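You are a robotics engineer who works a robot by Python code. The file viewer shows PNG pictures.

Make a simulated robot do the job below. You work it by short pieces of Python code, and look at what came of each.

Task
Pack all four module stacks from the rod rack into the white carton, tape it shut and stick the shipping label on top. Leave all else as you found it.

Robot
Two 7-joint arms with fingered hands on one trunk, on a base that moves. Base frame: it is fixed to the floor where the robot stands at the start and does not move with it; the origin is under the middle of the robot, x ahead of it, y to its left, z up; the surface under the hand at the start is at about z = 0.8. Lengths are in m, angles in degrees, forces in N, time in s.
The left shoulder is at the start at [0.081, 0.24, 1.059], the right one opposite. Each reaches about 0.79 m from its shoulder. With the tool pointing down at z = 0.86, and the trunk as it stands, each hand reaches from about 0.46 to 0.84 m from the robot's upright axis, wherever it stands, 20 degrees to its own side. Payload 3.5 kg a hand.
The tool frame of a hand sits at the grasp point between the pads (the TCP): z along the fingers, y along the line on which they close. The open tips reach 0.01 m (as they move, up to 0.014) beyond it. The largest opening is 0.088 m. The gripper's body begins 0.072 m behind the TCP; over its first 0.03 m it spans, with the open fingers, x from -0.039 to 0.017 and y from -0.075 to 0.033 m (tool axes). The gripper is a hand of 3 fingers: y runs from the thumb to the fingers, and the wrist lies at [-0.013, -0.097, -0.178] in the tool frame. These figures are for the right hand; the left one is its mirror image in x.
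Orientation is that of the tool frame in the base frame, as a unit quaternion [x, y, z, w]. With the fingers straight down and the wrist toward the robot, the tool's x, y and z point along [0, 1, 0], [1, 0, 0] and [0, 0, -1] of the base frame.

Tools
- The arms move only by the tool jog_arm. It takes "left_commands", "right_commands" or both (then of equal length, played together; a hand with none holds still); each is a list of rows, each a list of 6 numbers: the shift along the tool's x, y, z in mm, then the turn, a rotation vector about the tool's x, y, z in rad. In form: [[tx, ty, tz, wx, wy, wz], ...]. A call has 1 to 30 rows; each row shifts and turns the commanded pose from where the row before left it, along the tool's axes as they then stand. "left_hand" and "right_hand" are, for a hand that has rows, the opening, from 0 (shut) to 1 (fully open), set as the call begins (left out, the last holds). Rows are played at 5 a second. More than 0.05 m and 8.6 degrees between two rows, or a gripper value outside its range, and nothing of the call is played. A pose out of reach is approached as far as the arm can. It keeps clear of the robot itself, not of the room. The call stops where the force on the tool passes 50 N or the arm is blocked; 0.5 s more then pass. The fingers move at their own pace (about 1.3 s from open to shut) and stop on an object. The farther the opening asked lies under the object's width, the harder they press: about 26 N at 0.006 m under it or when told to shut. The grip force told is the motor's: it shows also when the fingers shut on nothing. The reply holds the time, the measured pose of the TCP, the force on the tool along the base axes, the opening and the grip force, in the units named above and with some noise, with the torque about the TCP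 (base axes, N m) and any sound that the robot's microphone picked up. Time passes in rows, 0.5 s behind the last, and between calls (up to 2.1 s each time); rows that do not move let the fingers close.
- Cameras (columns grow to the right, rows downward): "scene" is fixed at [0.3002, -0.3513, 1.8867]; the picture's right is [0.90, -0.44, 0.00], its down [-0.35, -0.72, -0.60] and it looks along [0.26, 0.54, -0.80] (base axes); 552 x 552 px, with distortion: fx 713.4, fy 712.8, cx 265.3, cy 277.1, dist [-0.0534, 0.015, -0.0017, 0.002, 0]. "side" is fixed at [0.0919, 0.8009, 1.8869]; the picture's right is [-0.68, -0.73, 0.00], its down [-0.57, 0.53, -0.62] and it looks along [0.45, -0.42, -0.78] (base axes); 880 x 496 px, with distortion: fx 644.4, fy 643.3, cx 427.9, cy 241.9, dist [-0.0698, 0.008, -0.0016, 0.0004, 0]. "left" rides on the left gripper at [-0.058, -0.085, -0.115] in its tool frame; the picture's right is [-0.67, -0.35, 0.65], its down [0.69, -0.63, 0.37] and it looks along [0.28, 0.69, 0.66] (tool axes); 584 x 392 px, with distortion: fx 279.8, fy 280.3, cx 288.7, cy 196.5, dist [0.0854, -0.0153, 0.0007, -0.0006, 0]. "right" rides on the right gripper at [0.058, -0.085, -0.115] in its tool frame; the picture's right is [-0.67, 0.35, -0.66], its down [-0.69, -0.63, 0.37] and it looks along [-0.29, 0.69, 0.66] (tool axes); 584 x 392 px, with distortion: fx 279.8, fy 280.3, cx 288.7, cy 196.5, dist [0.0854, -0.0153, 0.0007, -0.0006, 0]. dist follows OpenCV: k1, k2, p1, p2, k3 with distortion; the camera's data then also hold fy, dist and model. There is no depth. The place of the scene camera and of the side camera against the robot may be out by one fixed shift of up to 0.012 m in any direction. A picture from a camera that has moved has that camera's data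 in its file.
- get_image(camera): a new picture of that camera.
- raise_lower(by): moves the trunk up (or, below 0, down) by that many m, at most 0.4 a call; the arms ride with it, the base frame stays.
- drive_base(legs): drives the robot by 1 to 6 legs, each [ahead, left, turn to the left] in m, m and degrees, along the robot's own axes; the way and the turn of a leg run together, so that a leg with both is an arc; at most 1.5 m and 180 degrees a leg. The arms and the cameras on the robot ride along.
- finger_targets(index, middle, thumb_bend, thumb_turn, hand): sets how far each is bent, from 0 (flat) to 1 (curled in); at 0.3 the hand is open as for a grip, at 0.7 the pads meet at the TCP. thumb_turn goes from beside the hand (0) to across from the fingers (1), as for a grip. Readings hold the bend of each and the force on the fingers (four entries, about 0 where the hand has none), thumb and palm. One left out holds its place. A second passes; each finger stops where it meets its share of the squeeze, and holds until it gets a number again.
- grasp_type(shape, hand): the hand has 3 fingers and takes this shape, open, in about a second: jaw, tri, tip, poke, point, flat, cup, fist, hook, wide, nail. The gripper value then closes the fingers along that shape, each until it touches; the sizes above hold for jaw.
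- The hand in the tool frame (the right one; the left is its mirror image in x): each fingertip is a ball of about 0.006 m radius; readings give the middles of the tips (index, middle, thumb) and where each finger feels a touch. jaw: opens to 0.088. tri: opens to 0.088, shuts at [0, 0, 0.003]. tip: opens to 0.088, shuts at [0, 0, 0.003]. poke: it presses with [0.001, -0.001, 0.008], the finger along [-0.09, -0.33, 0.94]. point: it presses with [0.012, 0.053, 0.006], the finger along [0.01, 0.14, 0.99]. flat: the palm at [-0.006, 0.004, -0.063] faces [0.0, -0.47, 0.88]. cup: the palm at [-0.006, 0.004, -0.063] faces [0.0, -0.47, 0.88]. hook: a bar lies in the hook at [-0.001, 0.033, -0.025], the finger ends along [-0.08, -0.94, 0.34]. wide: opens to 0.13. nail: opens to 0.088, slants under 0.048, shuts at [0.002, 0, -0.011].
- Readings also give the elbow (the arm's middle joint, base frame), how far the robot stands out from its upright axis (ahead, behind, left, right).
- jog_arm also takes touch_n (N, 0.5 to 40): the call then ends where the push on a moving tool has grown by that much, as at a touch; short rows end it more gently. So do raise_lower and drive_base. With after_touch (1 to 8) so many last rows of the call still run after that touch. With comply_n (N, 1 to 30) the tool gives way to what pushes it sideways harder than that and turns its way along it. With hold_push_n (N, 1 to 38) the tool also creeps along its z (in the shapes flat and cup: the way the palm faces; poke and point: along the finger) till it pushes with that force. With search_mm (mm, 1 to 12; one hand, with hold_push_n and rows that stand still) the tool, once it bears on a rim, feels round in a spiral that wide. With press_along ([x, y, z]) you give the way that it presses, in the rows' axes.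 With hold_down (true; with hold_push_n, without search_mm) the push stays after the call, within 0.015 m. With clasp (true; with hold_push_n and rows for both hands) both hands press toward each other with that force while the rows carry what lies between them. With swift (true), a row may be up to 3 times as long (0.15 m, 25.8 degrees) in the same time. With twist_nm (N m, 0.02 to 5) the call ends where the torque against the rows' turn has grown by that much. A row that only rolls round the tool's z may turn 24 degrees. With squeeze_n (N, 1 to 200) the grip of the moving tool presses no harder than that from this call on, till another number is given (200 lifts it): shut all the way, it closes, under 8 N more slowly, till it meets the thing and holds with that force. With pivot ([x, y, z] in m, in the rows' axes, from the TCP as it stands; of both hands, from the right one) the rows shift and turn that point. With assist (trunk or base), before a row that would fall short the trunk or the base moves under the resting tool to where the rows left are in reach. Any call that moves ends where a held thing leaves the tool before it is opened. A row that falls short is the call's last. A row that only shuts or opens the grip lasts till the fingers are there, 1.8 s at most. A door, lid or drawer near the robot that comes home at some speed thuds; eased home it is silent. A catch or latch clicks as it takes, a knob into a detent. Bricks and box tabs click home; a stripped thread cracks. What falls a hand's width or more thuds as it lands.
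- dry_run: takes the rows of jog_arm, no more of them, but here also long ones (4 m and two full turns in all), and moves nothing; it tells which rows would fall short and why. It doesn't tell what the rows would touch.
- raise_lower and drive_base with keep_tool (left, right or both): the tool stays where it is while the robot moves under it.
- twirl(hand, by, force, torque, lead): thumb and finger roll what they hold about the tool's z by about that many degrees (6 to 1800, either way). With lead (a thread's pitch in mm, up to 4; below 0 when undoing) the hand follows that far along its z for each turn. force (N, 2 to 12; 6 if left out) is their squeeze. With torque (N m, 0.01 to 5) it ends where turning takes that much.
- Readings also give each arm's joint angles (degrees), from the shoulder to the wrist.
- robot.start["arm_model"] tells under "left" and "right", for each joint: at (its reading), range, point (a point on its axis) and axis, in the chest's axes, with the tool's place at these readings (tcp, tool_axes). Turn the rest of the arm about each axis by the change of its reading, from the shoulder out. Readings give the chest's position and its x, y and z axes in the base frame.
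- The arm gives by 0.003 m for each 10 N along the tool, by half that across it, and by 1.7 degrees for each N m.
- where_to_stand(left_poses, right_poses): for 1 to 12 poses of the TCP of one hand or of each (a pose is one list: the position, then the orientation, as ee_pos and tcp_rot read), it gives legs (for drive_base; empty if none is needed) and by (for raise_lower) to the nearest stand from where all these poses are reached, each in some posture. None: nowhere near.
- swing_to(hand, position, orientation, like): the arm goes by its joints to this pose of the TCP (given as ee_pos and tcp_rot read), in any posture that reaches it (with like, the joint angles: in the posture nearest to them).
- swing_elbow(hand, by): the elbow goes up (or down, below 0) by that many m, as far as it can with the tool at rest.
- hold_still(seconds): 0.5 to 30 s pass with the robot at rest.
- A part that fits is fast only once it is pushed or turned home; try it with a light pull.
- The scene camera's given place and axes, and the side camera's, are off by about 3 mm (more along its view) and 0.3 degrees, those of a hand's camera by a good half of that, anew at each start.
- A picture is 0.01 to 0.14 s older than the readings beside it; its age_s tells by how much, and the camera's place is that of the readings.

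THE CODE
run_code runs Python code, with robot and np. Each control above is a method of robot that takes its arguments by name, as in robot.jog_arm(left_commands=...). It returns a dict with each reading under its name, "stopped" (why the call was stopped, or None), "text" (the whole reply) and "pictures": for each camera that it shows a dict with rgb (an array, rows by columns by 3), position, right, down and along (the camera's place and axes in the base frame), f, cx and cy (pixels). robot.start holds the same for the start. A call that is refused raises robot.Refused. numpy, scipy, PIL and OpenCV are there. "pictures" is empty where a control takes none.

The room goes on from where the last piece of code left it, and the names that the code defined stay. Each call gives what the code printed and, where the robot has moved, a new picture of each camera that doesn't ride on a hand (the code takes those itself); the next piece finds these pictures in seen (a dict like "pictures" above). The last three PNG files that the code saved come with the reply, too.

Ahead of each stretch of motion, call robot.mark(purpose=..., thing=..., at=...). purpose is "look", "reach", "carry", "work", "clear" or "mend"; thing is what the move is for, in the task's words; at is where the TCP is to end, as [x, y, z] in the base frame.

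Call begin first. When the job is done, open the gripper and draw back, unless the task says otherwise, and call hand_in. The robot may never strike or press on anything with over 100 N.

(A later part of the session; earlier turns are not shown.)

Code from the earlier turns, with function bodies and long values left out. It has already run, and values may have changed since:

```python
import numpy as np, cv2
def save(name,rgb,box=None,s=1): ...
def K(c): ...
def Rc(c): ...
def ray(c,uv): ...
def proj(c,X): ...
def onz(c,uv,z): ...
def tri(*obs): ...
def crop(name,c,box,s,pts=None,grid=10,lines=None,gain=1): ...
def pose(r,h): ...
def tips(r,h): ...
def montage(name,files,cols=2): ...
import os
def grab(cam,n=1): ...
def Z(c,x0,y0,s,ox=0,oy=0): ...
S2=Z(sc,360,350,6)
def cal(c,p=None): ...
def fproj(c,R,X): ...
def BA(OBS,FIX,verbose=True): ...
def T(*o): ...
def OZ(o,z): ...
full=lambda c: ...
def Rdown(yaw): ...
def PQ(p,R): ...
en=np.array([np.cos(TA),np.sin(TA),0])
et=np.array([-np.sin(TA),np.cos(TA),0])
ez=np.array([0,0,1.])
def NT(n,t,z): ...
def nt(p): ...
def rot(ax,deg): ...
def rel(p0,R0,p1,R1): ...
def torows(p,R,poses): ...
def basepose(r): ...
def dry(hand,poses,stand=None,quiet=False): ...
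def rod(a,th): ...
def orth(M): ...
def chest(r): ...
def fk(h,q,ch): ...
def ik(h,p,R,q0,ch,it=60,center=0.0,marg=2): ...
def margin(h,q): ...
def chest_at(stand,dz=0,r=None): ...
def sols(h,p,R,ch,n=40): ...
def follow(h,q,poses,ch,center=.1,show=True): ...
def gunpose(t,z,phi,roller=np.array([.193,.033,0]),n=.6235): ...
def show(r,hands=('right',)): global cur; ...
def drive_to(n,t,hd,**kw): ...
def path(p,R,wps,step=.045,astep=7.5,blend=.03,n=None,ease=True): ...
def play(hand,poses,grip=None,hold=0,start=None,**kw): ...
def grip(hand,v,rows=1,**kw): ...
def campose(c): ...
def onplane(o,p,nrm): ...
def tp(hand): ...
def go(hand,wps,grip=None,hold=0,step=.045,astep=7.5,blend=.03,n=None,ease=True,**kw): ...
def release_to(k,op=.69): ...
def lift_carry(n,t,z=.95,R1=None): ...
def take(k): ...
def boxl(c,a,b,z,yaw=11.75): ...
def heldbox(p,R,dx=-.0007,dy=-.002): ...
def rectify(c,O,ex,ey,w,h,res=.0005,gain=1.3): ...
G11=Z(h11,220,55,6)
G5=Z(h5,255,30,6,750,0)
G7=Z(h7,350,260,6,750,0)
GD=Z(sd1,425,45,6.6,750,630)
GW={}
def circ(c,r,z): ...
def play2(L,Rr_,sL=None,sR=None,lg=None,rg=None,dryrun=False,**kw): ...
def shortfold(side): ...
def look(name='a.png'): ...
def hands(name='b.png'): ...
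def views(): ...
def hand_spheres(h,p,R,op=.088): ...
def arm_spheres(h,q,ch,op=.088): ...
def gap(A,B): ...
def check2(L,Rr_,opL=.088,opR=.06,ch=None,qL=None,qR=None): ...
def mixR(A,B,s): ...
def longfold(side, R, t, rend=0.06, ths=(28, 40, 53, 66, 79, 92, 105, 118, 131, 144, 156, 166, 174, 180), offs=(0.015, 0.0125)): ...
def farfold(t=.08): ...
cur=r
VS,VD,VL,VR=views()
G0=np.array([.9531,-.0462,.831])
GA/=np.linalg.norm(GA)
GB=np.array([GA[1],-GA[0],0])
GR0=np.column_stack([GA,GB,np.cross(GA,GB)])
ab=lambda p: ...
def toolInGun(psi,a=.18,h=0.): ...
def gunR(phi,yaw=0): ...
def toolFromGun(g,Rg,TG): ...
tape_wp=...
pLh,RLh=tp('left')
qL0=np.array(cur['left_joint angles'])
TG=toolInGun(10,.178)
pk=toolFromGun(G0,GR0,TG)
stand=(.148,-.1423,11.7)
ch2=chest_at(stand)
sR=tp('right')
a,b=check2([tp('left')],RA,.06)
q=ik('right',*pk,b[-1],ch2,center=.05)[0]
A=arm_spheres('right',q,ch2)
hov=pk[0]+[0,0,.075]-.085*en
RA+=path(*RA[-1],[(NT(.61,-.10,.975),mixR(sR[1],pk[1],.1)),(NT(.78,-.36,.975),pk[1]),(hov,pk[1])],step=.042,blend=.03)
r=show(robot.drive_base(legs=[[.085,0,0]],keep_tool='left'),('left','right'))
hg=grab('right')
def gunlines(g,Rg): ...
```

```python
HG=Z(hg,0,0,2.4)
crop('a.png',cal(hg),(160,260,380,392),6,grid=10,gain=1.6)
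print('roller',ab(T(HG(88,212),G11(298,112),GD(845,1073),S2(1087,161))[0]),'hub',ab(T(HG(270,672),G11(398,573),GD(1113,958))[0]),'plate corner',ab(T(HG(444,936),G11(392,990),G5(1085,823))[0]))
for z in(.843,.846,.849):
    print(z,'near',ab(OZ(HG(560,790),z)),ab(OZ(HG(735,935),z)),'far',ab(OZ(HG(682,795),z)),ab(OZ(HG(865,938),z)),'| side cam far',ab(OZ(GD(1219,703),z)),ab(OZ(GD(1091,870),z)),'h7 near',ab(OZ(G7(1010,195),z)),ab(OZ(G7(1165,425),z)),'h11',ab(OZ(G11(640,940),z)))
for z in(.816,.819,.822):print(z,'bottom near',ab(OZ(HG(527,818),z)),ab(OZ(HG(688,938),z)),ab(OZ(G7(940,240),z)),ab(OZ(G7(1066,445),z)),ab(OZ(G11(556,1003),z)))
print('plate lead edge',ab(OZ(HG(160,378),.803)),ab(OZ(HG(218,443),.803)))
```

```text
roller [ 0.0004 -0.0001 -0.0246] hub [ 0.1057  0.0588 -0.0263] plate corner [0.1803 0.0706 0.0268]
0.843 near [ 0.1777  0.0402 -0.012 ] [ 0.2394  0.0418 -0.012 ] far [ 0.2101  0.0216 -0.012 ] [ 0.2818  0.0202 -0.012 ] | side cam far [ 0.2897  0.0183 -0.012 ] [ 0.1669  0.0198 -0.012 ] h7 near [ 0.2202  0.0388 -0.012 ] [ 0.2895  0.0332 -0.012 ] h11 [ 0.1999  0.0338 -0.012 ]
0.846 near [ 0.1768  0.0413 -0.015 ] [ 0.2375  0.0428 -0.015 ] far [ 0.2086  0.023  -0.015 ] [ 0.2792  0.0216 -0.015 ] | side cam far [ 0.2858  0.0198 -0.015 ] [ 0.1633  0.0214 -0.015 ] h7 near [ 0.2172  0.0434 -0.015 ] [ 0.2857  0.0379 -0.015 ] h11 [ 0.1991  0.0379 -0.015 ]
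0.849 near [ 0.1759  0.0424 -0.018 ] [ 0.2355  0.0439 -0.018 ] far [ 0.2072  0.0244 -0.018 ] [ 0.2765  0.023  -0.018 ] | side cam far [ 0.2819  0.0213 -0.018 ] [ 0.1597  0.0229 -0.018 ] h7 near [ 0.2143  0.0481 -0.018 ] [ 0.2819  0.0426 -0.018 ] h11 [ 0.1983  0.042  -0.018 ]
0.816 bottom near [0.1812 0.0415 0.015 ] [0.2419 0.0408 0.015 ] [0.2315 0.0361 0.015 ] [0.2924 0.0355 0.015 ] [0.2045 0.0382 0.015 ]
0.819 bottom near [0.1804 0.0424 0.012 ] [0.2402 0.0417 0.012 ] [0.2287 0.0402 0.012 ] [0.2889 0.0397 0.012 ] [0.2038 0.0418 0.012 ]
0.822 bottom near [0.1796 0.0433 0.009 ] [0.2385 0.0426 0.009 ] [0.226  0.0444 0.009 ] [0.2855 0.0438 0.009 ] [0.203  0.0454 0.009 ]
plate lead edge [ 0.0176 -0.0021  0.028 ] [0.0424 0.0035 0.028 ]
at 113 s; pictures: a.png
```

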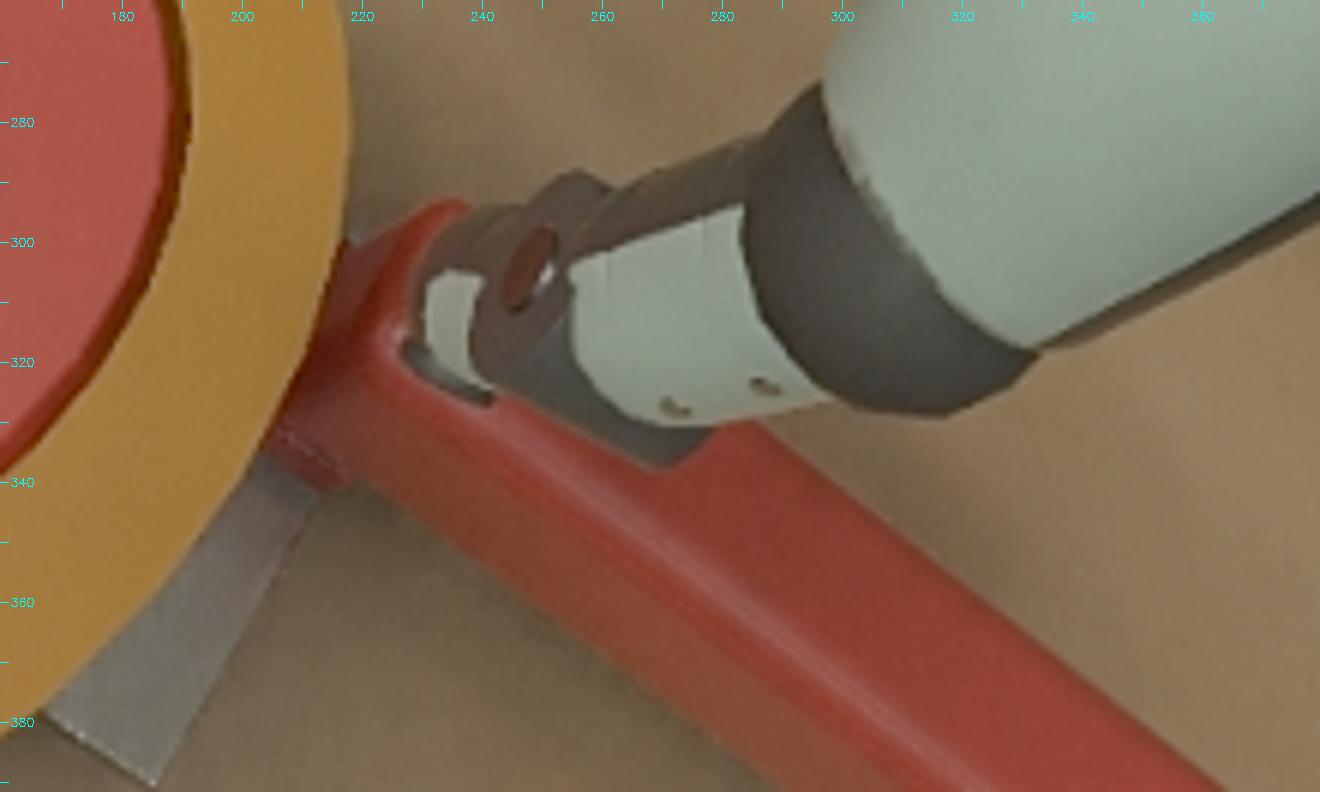

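```python
def toolInGun(psi,a=.177,h=0.):
    y=np.array([0,-1.,0]);z=np.array([-np.sin(np.radians(psi)),0,np.cos(np.radians(psi))]);return np.array([a,.0315,h])-z*.003,np.column_stack([np.cross(y,z),y,z])
TG=toolInGun(10);pk=toolFromGun(G0,GR0,TG)
r=go('right',[(pk[0]+[0,0,.04]+.003*GA,pk[1]),pk],step=.022,blend=.012)
assert r['stopped'] is None
p,R=tp('right');print('tcp in gun',ab(p),GR0.T@R)
hg2=grab('right');crop('b.png',cal(hg2),(0,0,584,392),2.4,grid=20,gain=1.4,lines=gunlines(G0,GR0))
```

```text
t 114.1 stopped: None | base [0.1852, -0.1106, 11.8]
right ntz [ 0.9116 -0.4187  0.833 ] z [-0.03  0.17 -0.99] y [ 0.99  0.12 -0.  ] F [-0.1  0.3 -0.7] M [ 0.03  0.01 -0.01] w 0.0558 g 0.1 ff [0.0, 0.1, 0.0, 0.1, 0.0, 0.0] q [ 84  49 -60  46 102 -58  23]
  > left_touch: [-, [0.0067, 0.0465, 0.0099], [0.004, -0.0359, 0.0086]]
  > right joints allow a turn about the tool's z of: [60.0, -20.0]
tcp in gun [ 0.1784  0.033  -0.0029] [[-0.9849 -0.0017 -0.1729]
 [ 0.001  -1.      0.0043]
 [-0.1729  0.0041  0.9849]]
at 114 s; pictures: scene, side, b.png
```

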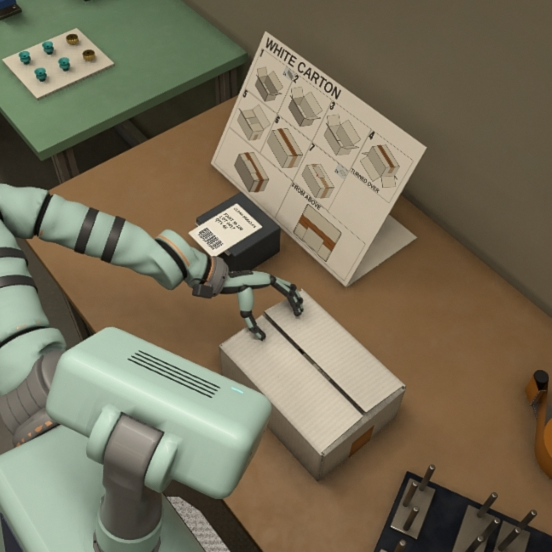

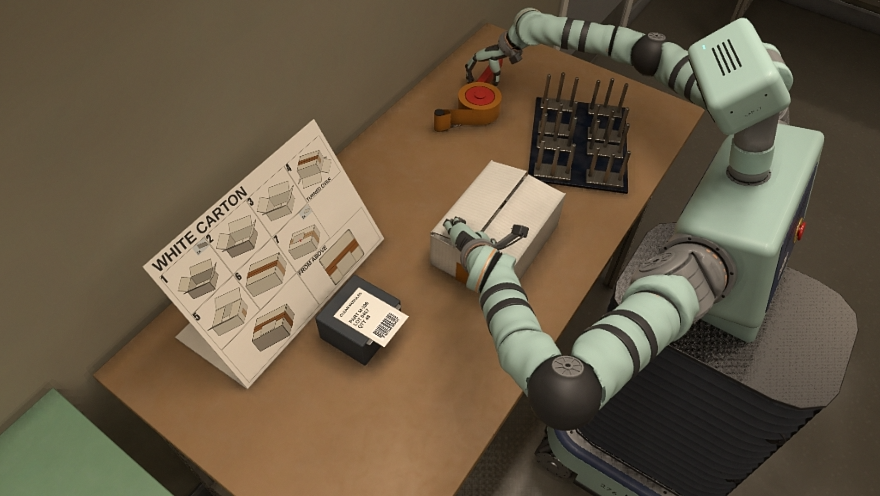

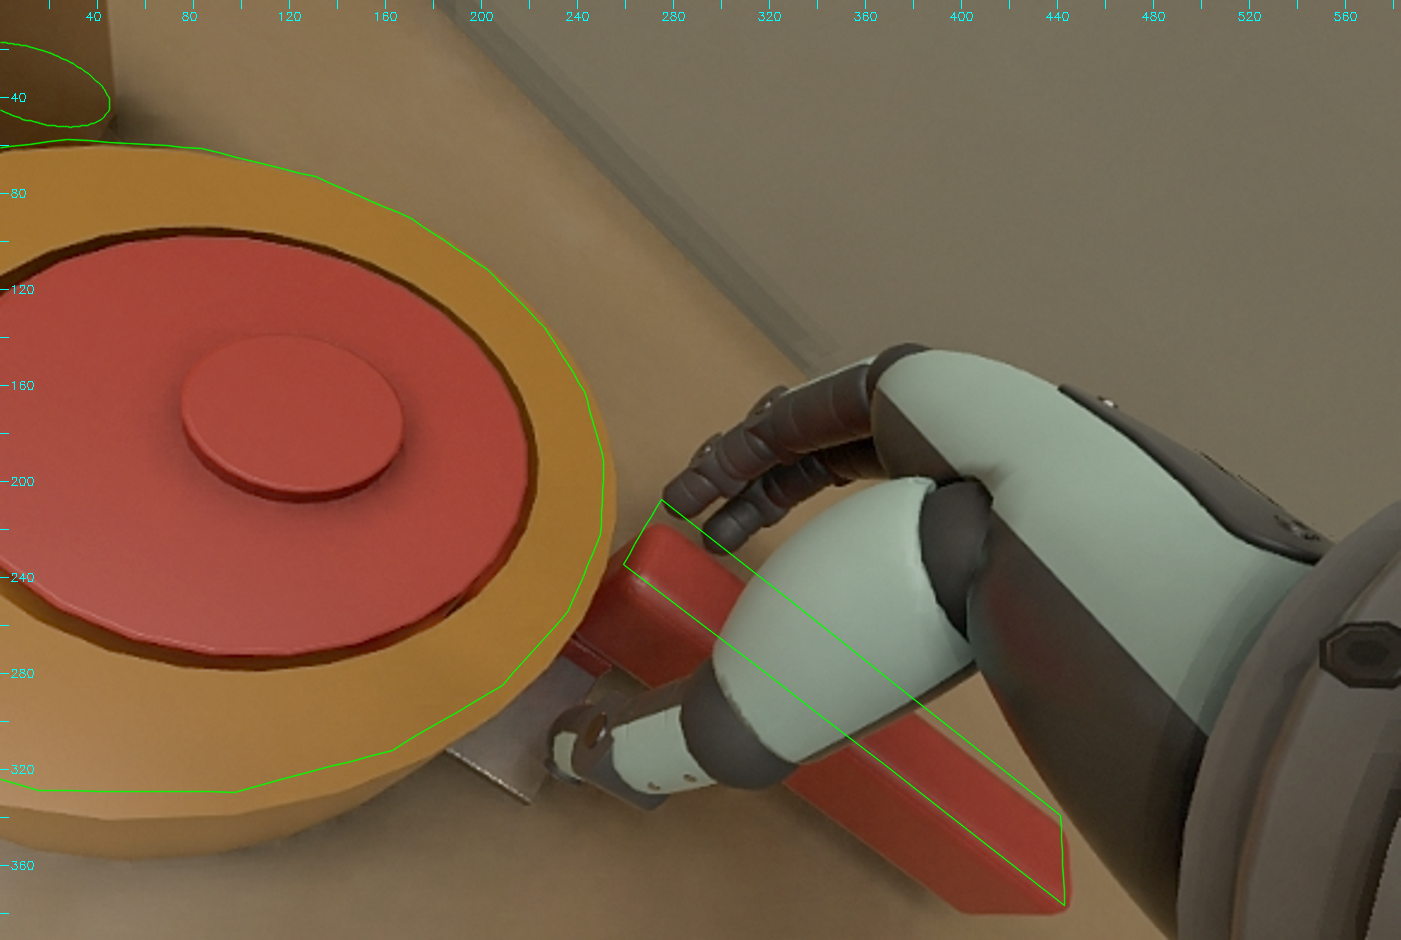

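```python
p,R=tp('right')
r=play('right',[(p+.003*GA-.001*GB,R)],grip=0,hold=5,start=(p,R),squeeze_n=200)
print(r['right_fingertips'],r['right_bend'])
hg3=grab('right');pG,RG=campose(hg3);print('tcp in gun',ab(pG))
GT=(RG.T@(G0-pG),RG.T@GR0)   # gun in tool
robot.mark(purpose='carry',thing='tape gun',at=list(NT(.62,-.17,1.05)))
r=play('right',[(pG+[0,0,d],RG) for d in(.004,.012,.024,.036)],start=(pG,RG),hold=2)
hg4=grab('right');p,R=campose(hg4)
crop('t1.png',cal(hg3),(0,0,480,392),1.8,grid=20,gain=1.4,lines=gunlines(G0,GR0));crop('t2.png',cal(hg4),(0,0,480,392),1.8,grid=20,gain=1.4,lines=gunlines(p+R@GT[0],R@GT[1]));montage('b.png',['t1.png','t2.png']);os.remove('t1.png');os.remove('t2.png')
lg=grab('left');crop('a.png',cal(lg),(360,40,584,180),5,gain=1.4,lines=gunlines(p+R@GT[0],R@GT[1]))
```

```text
t 115.7 stopped: None | base [0.1852, -0.1106, 11.8]
right ntz [ 0.9132 -0.4227  0.8338] z [-0.03  0.17 -0.99] y [ 0.99  0.12 -0.  ] F [ 0.5 -0.6  1.1] M [ 0.02 -0.02  0.01] w 0.0169 g 8.0 ff [0.1, 1.8, 0.1, 0.0, 1.8, 0.1] q [ 84  48 -60  44 102 -58  22]
  > left_mean force: [0.52, 0.56, 6.82]
  > left_touch: [-, [0.0078, 0.0469, 0.0109], [0.0052, -0.0361, 0.0086]]
  > right_mean force: [0.27, 0.13, 0.08]
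  > right_touch: [-, [-0.0088, 0.0083, 0.0049], [0.0004, -0.0141, 0.003]]
  > right joints allow a turn about the tool's z of: [60.0, -20.0]
[[0.0045, 0.0148, 0.0026], [-0.0084, 0.0123, 0.004], [-0.0003, -0.0185, 0.0025]] [0.62, 0.63, 0.61, 1.0]
tcp in gun [ 0.1807  0.0328 -0.0022]
t 117.0 stopped: None | base [0.1852, -0.1106, 11.8]
right ntz [ 0.9155 -0.423   0.8689] z [-0.02  0.16 -0.99] y [ 0.99  0.12 -0.  ] F [-0.3  0.2 -3.3] M [-0.1  -0.11  0.03] w 0.012 g 25.9 ff [11.2, 12.9, 0.0, 0.0, 24.5, 0.0] q [ 87  50 -59  46 103 -63  25]
  > left_mean force: [0.22, 0.56, 7.29]
  > left_touch: [-, [0.0074, 0.0464, 0.0097], [0.0042, -0.0363, 0.0087]]
  > right_mean force: [-0.2, -0.19, -2.66]
  > right_touch: [[0.0057, 0.008, 0.0036], [-0.0079, 0.0078, 0.0038], [-0.0003, -0.0144, 0.0024]]
  > right joints allow a turn about the tool's z of: [60.0, -20.0]
at 117 s; pictures: scene, side, b.png, a.png
```

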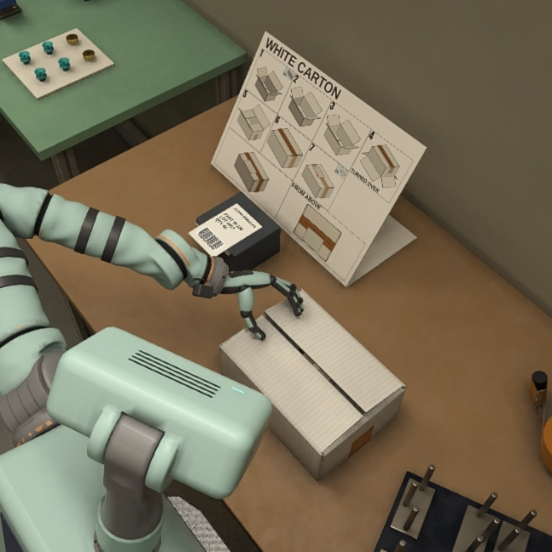

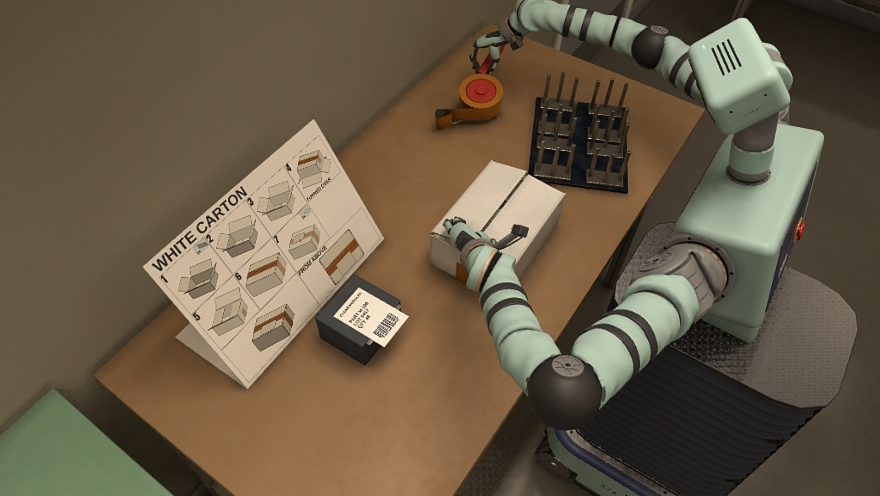

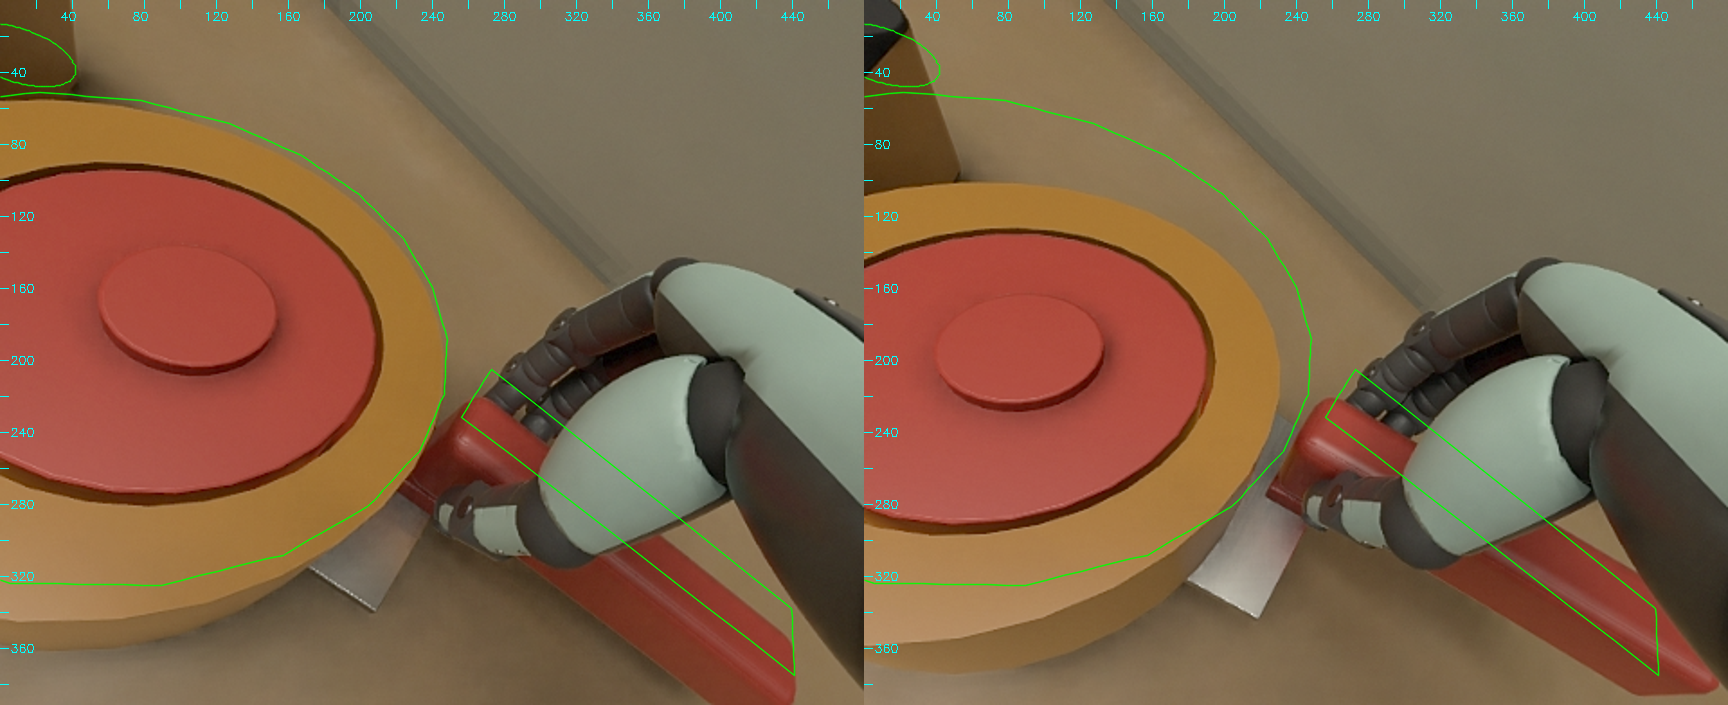

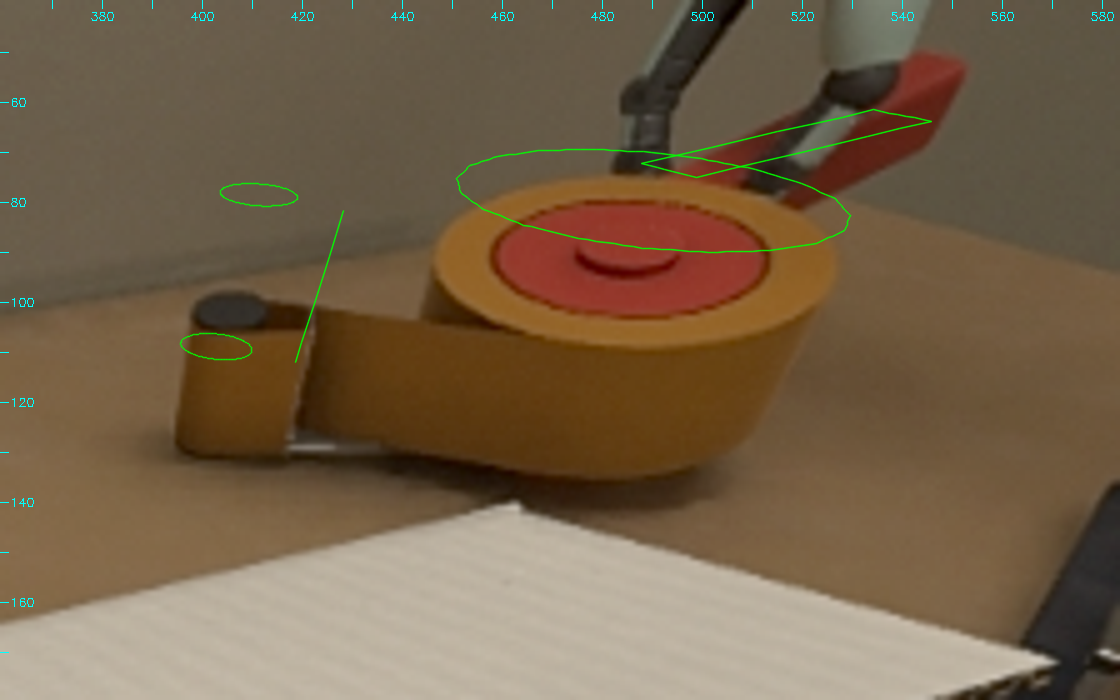

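```python
p,R=tp('right')
r=play('right',[(p+[0,0,d],R) for d in(.004,.010,.016)],start=(p,R),hold=3)
hg5=grab('right');p,R=campose(hg5)
crop('t1.png',cal(hg4),(0,0,480,392),1.8,grid=20,gain=1.4);crop('t2.png',cal(hg5),(0,0,480,392),1.8,grid=20,gain=1.4);montage('b.png',['t1.png','t2.png']);os.remove('t1.png');os.remove('t2.png')
lg=grab('left');crop('a.png',cal(lg),(360,20,584,160),5,gain=1.4)
```

```text
t 118.3 stopped: None | base [0.1852, -0.1106, 11.8]
right ntz [ 0.9165 -0.4222  0.8864] z [-0.02  0.16 -0.99] y [ 0.99  0.12 -0.  ] F [-1.1  0.3 -4. ] M [-0.08 -0.1   0.02] w 0.0125 g 25.9 ff [14.5, 12.1, 0.0, 0.0, 25.1, 0.0] q [ 89  50 -58  45 104 -65  25]
  > left_mean force: [0.48, 0.33, 7.33]
  > left_touch: [-, [0.0072, 0.0458, 0.0102], [0.0041, -0.0364, 0.0087]]
  > right_mean force: [0.15, 0.29, -3.46]
  > right_touch: [[0.001, 0.0078, 0.0015], [-0.0077, 0.0083, 0.0033], [0.0003, -0.0142, 0.0024]]
  > right joints allow a turn about the tool's z of: [60.0, -20.0]
at 118 s; pictures: scene, side, b.png, a.png
```

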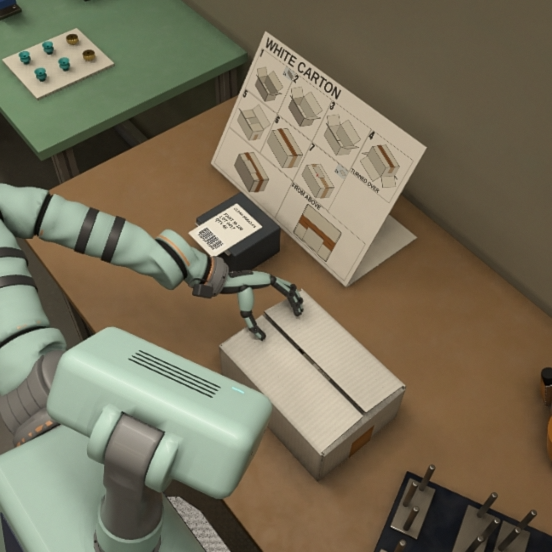

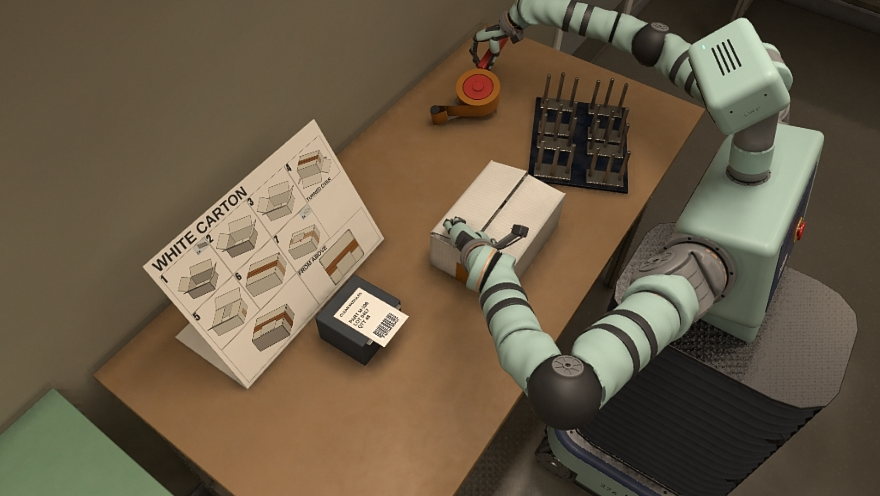

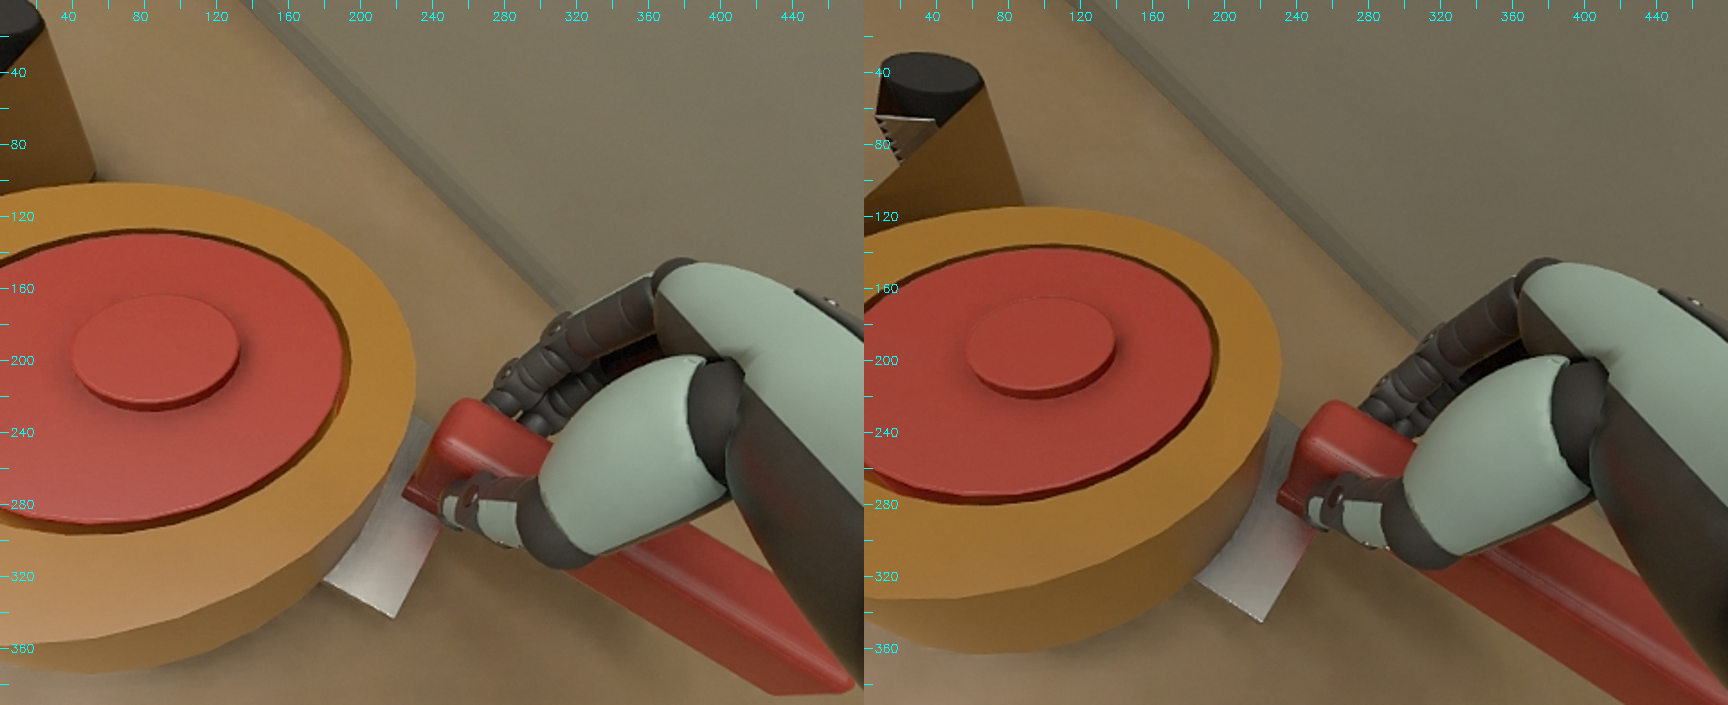

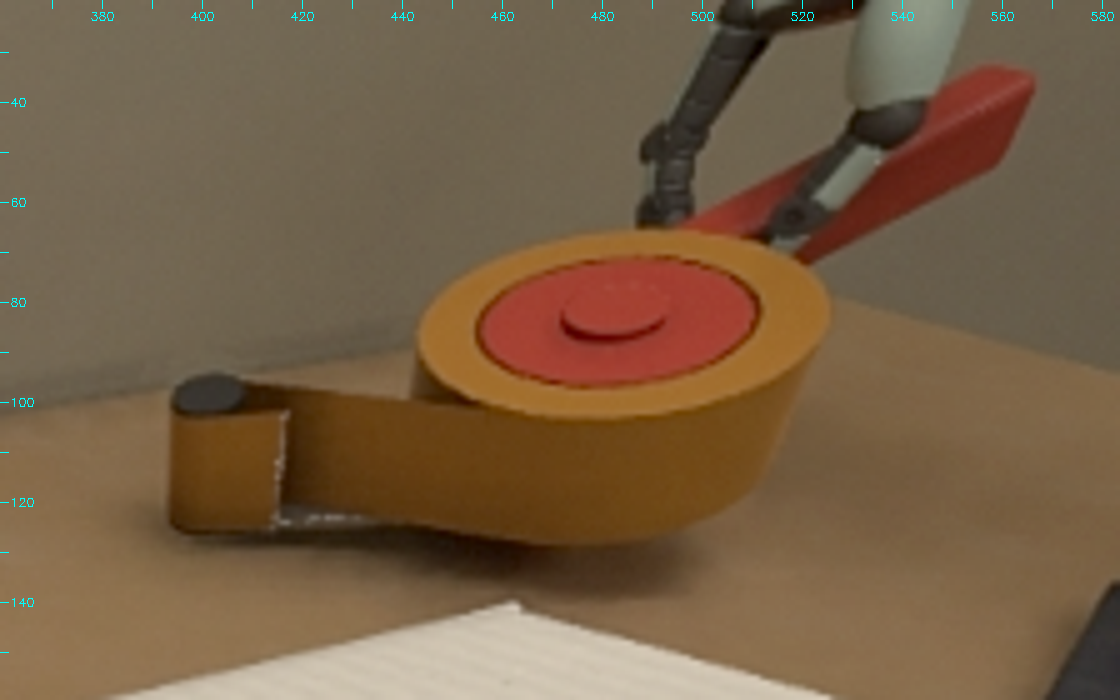

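```python
robot.mark(purpose='mend',thing='tape gun',at=[float(v) for v in pG])
p,R=tp('right');tg=pG+[0,0,.002]
r=play('right',[(p+(tg-p)*s,RG) for s in(.15,.4,.65,.85,.95,1.)],start=(p,R),hold=1)
print(r['right_force'])
p,R=tp('right');print(ab(p))
r=play('right',[(p,R)]*2+[(p+[0,0,d]+GA*d*.5,R) for d in(.008,.03,.055,.065)],start=(p,R),grip=.62)
r=show(robot.grasp_type(shape='hook',hand='right'));print(r['right_fingertips'],r['right_bend'])
hk=grab('right');lg=grab('left');sk=grab('side')
crop('b.png',cal(hk),(0,0,584,392),2.4,grid=20,gain=1.4,lines=gunlines(G0,GR0))
crop('t1.png',cal(lg),(380,0,584,150),4,gain=1.5,lines=gunlines(G0,GR0));crop('t2.png',cal(sk),(425,0,565,140),5.5,gain=1.5,lines=gunlines(G0,GR0));montage('a.png',['t1.png','t2.png']);os.remove('t1.png');os.remove('t2.png')
```

```text
t 120.1 stopped: None | base [0.1852, -0.1106, 11.8]
right ntz [ 0.9089 -0.4227  0.8345] z [-0.03  0.17 -0.98] y [ 0.99  0.12 -0.01] F [ 0.9  0.5 -0.9] M [ 0.04 -0.01 -0.12] w 0.0117 g 25.7 ff [16.9, 9.6, 0.0, 0.1, 25.9, 0.0] q [ 84  50 -61  47 102 -58  24]
  > left_touch: [-, [0.0066, 0.0465, 0.01], [0.0037, -0.0364, 0.0094]]
  > right_touch: [[0.0083, 0.009, 0.0028], [-0.0109, 0.0083, 0.0041], [0.0008, -0.0146, 0.0026]]
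  > right joints allow a turn about the tool's z of: [60.0, -20.0]
[0.8, 0.7, -0.9]
[ 0.179   0.0355 -0.0035]
t 123.0 stopped: None | base [0.1852, -0.1106, 11.8]
right ntz [ 0.9127 -0.4525  0.9015] z [-0.03  0.17 -0.98] y [ 0.99  0.12 -0.01] F [-0.4  0.2 -0.6] M [-0.04 -0.    0.02] w 0.0538 g 0.1 ff [0.0, 0.0, 0.1, 0.0, 0.0, 0.0] q [ 89  52 -57  42 107 -68  21]
  > left_touch: [-, [0.0073, 0.0468, 0.0104], [0.0042, -0.0359, 0.0085]]
  > right joints allow a turn about the tool's z of: [60.0, -10.0]
t 124.6 stopped: None | base [0.1852, -0.1106, 11.8]
right ntz [ 0.9128 -0.4524  0.9013] z [-0.03  0.17 -0.98] y [ 0.99  0.12 -0.01] F [ 0.2 -0.4 -0.4] M [ 0.03 -0.02 -0.01] w 0.04 g 0.0 ff [0.1, 0.0, 0.1, 0.1, 0.0, 0.0] q [ 89  52 -57  42 107 -68  21]
  > left_touch: [-, [0.0066, 0.0472, 0.0102], [0.0039, -0.0359, 0.0088]]
[[0.007, 0.0283, -0.0137], [-0.0093, 0.0321, -0.0094], [0.041, 0.0412, -0.0348]] [0.59, 0.51, 0.32, 0.16]
at 125 s; pictures: scene, side, b.png, a.png
```

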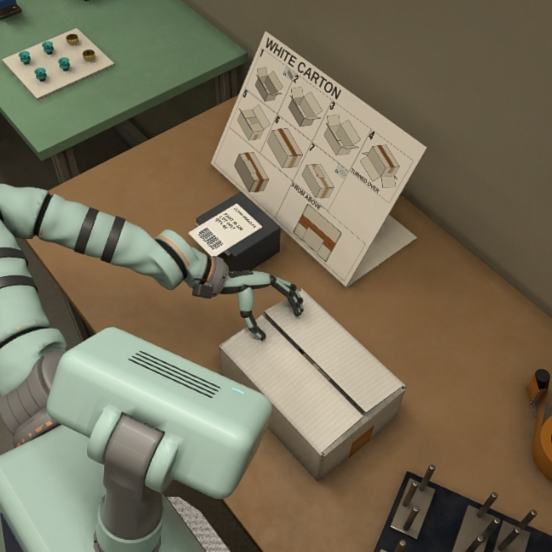

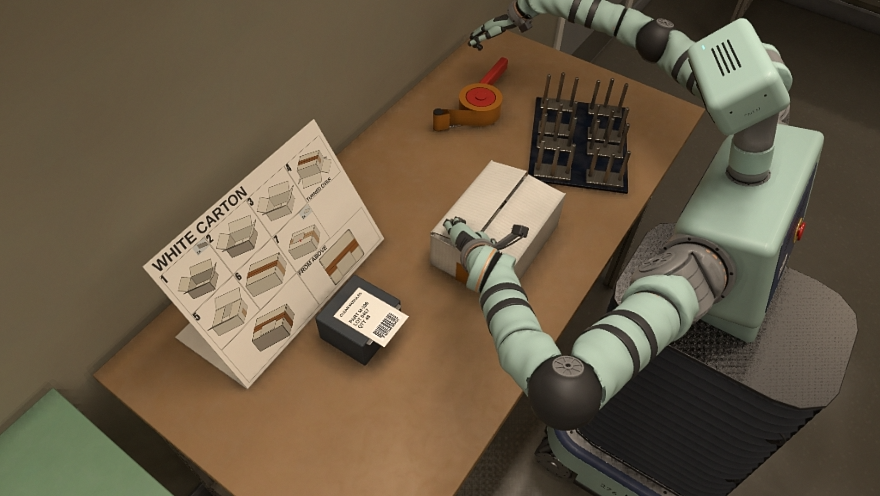

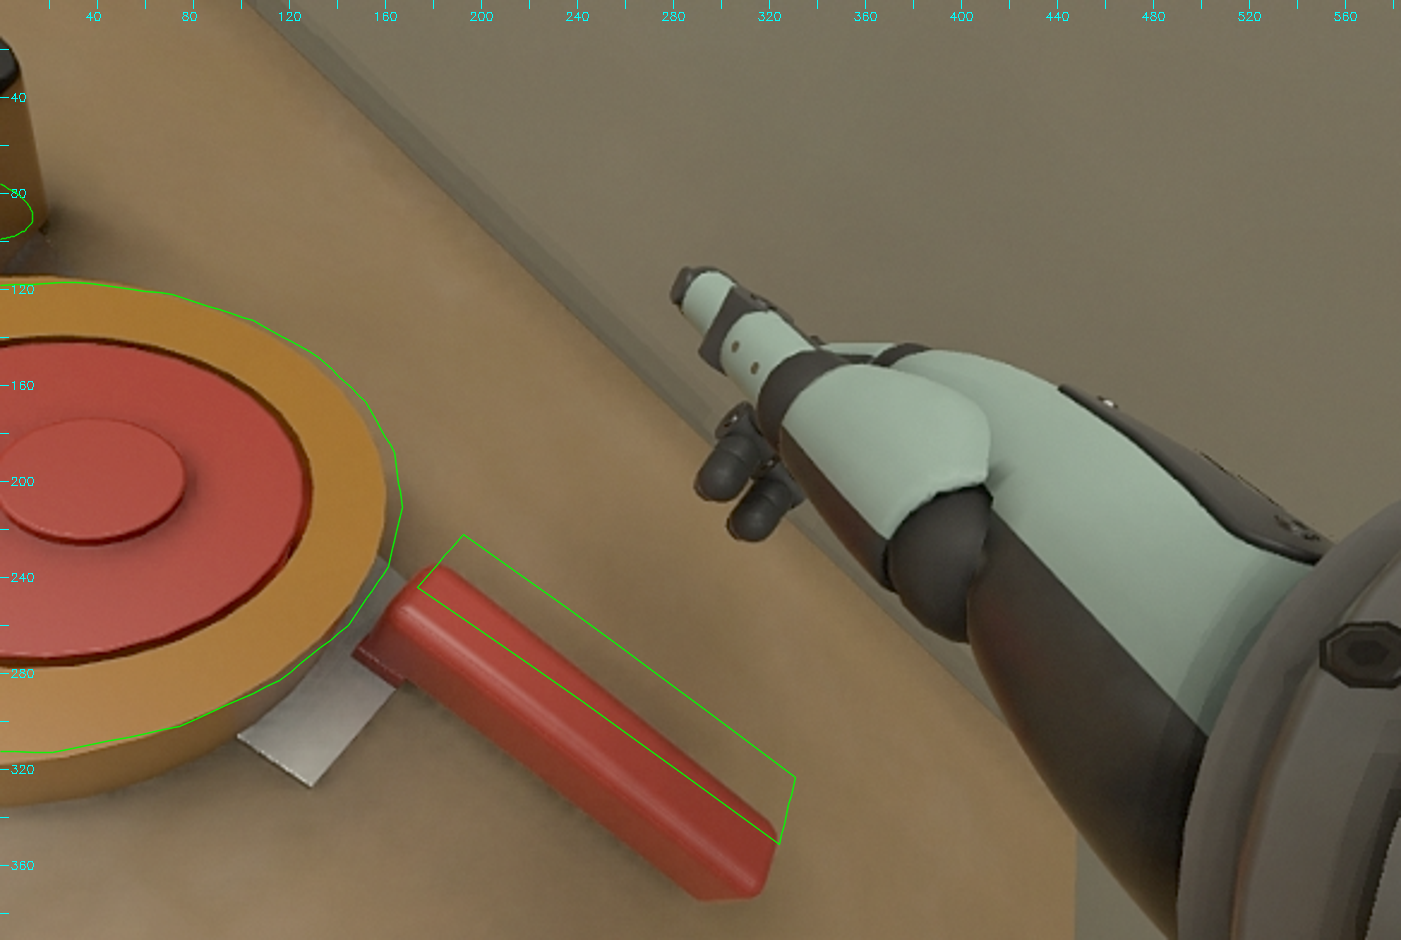

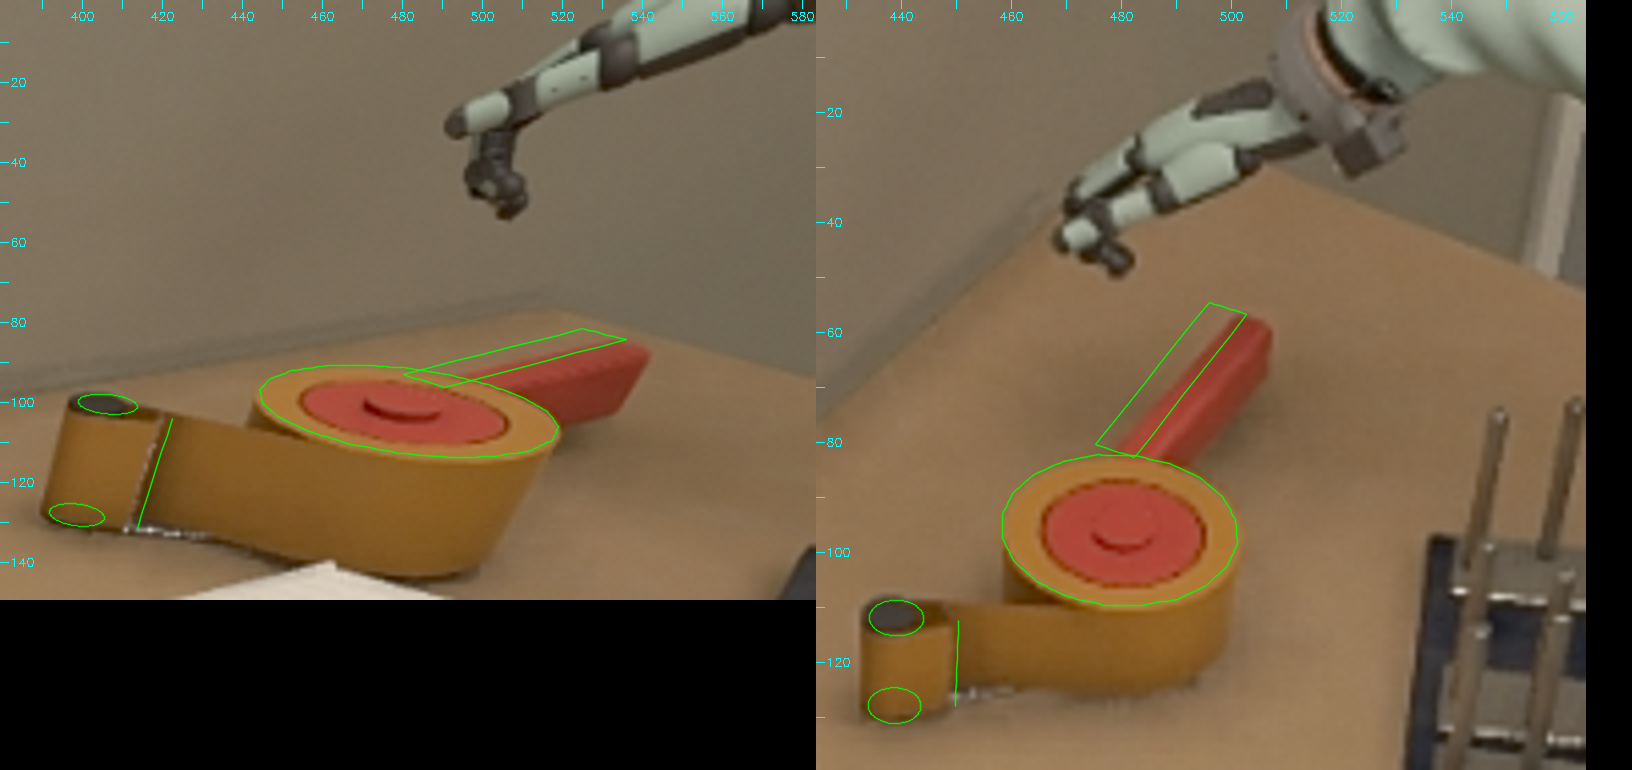

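```python
r=show(robot.finger_targets(index=.82,middle=.82,thumb_bend=.1,thumb_turn=1.0,hand='right'));print(r['right_fingertips'],r['right_bend'])
hk2=grab('right');lg2=grab('left');sk2=grab('side');pk2,Rk2=campose(hk2)
def toolgrid(p,R,x=0):
    return [[p+R@[x,y,z] for z in(-.07,.01)] for y in(-.04,-.02,0,.02,.04)]+[[p+R@[x,y,z] for y in(-.04,.04)] for z in(-.06,-.04,-.02,0)]
crop('b.png',cal(hk2),(200,110,440,392),3.5,grid=20,gain=1.6,lines=toolgrid(pk2,Rk2,.007))
crop('t1.png',cal(lg2),(470,0,584,90),8,gain=1.7,lines=toolgrid(pk2,Rk2,.007));crop('t2.png',cal(sk2),(455,0,525,70),10,gain=1.7,lines=toolgrid(pk2,Rk2,.007));montage('a.png',['t1.png','t2.png']);os.remove('t1.png');os.remove('t2.png')
```

```text
t 125.9 stopped: None | base [0.1852, -0.1106, 11.8]
right ntz [ 0.9128 -0.4524  0.9013] z [-0.03  0.17 -0.98] y [ 0.99  0.12 -0.01] F [-0.5 -0.2 -0.6] M [ 0.01  0.01 -0.03] w 0.0622 g 0.1 ff [0.1, 0.1, 0.1, 0.0, 0.0, 0.1] q [ 89  52 -57  42 107 -68  21]
  > left_mean force: [0.53, 0.87, 6.92]
  > left_touch: [-, [0.0072, 0.0469, 0.0099], [0.0043, -0.0362, 0.009]]
  > right_mean force: [-0.1, 0.12, 0.06]
[[0.005, -0.0027, -0.0101], [-0.0079, -0.0042, -0.0144], [0.0574, -0.0561, -0.0211]] [0.77, 0.79, 0.18, 0.51]
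at 126 s; pictures: scene, side, b.png, a.png
```

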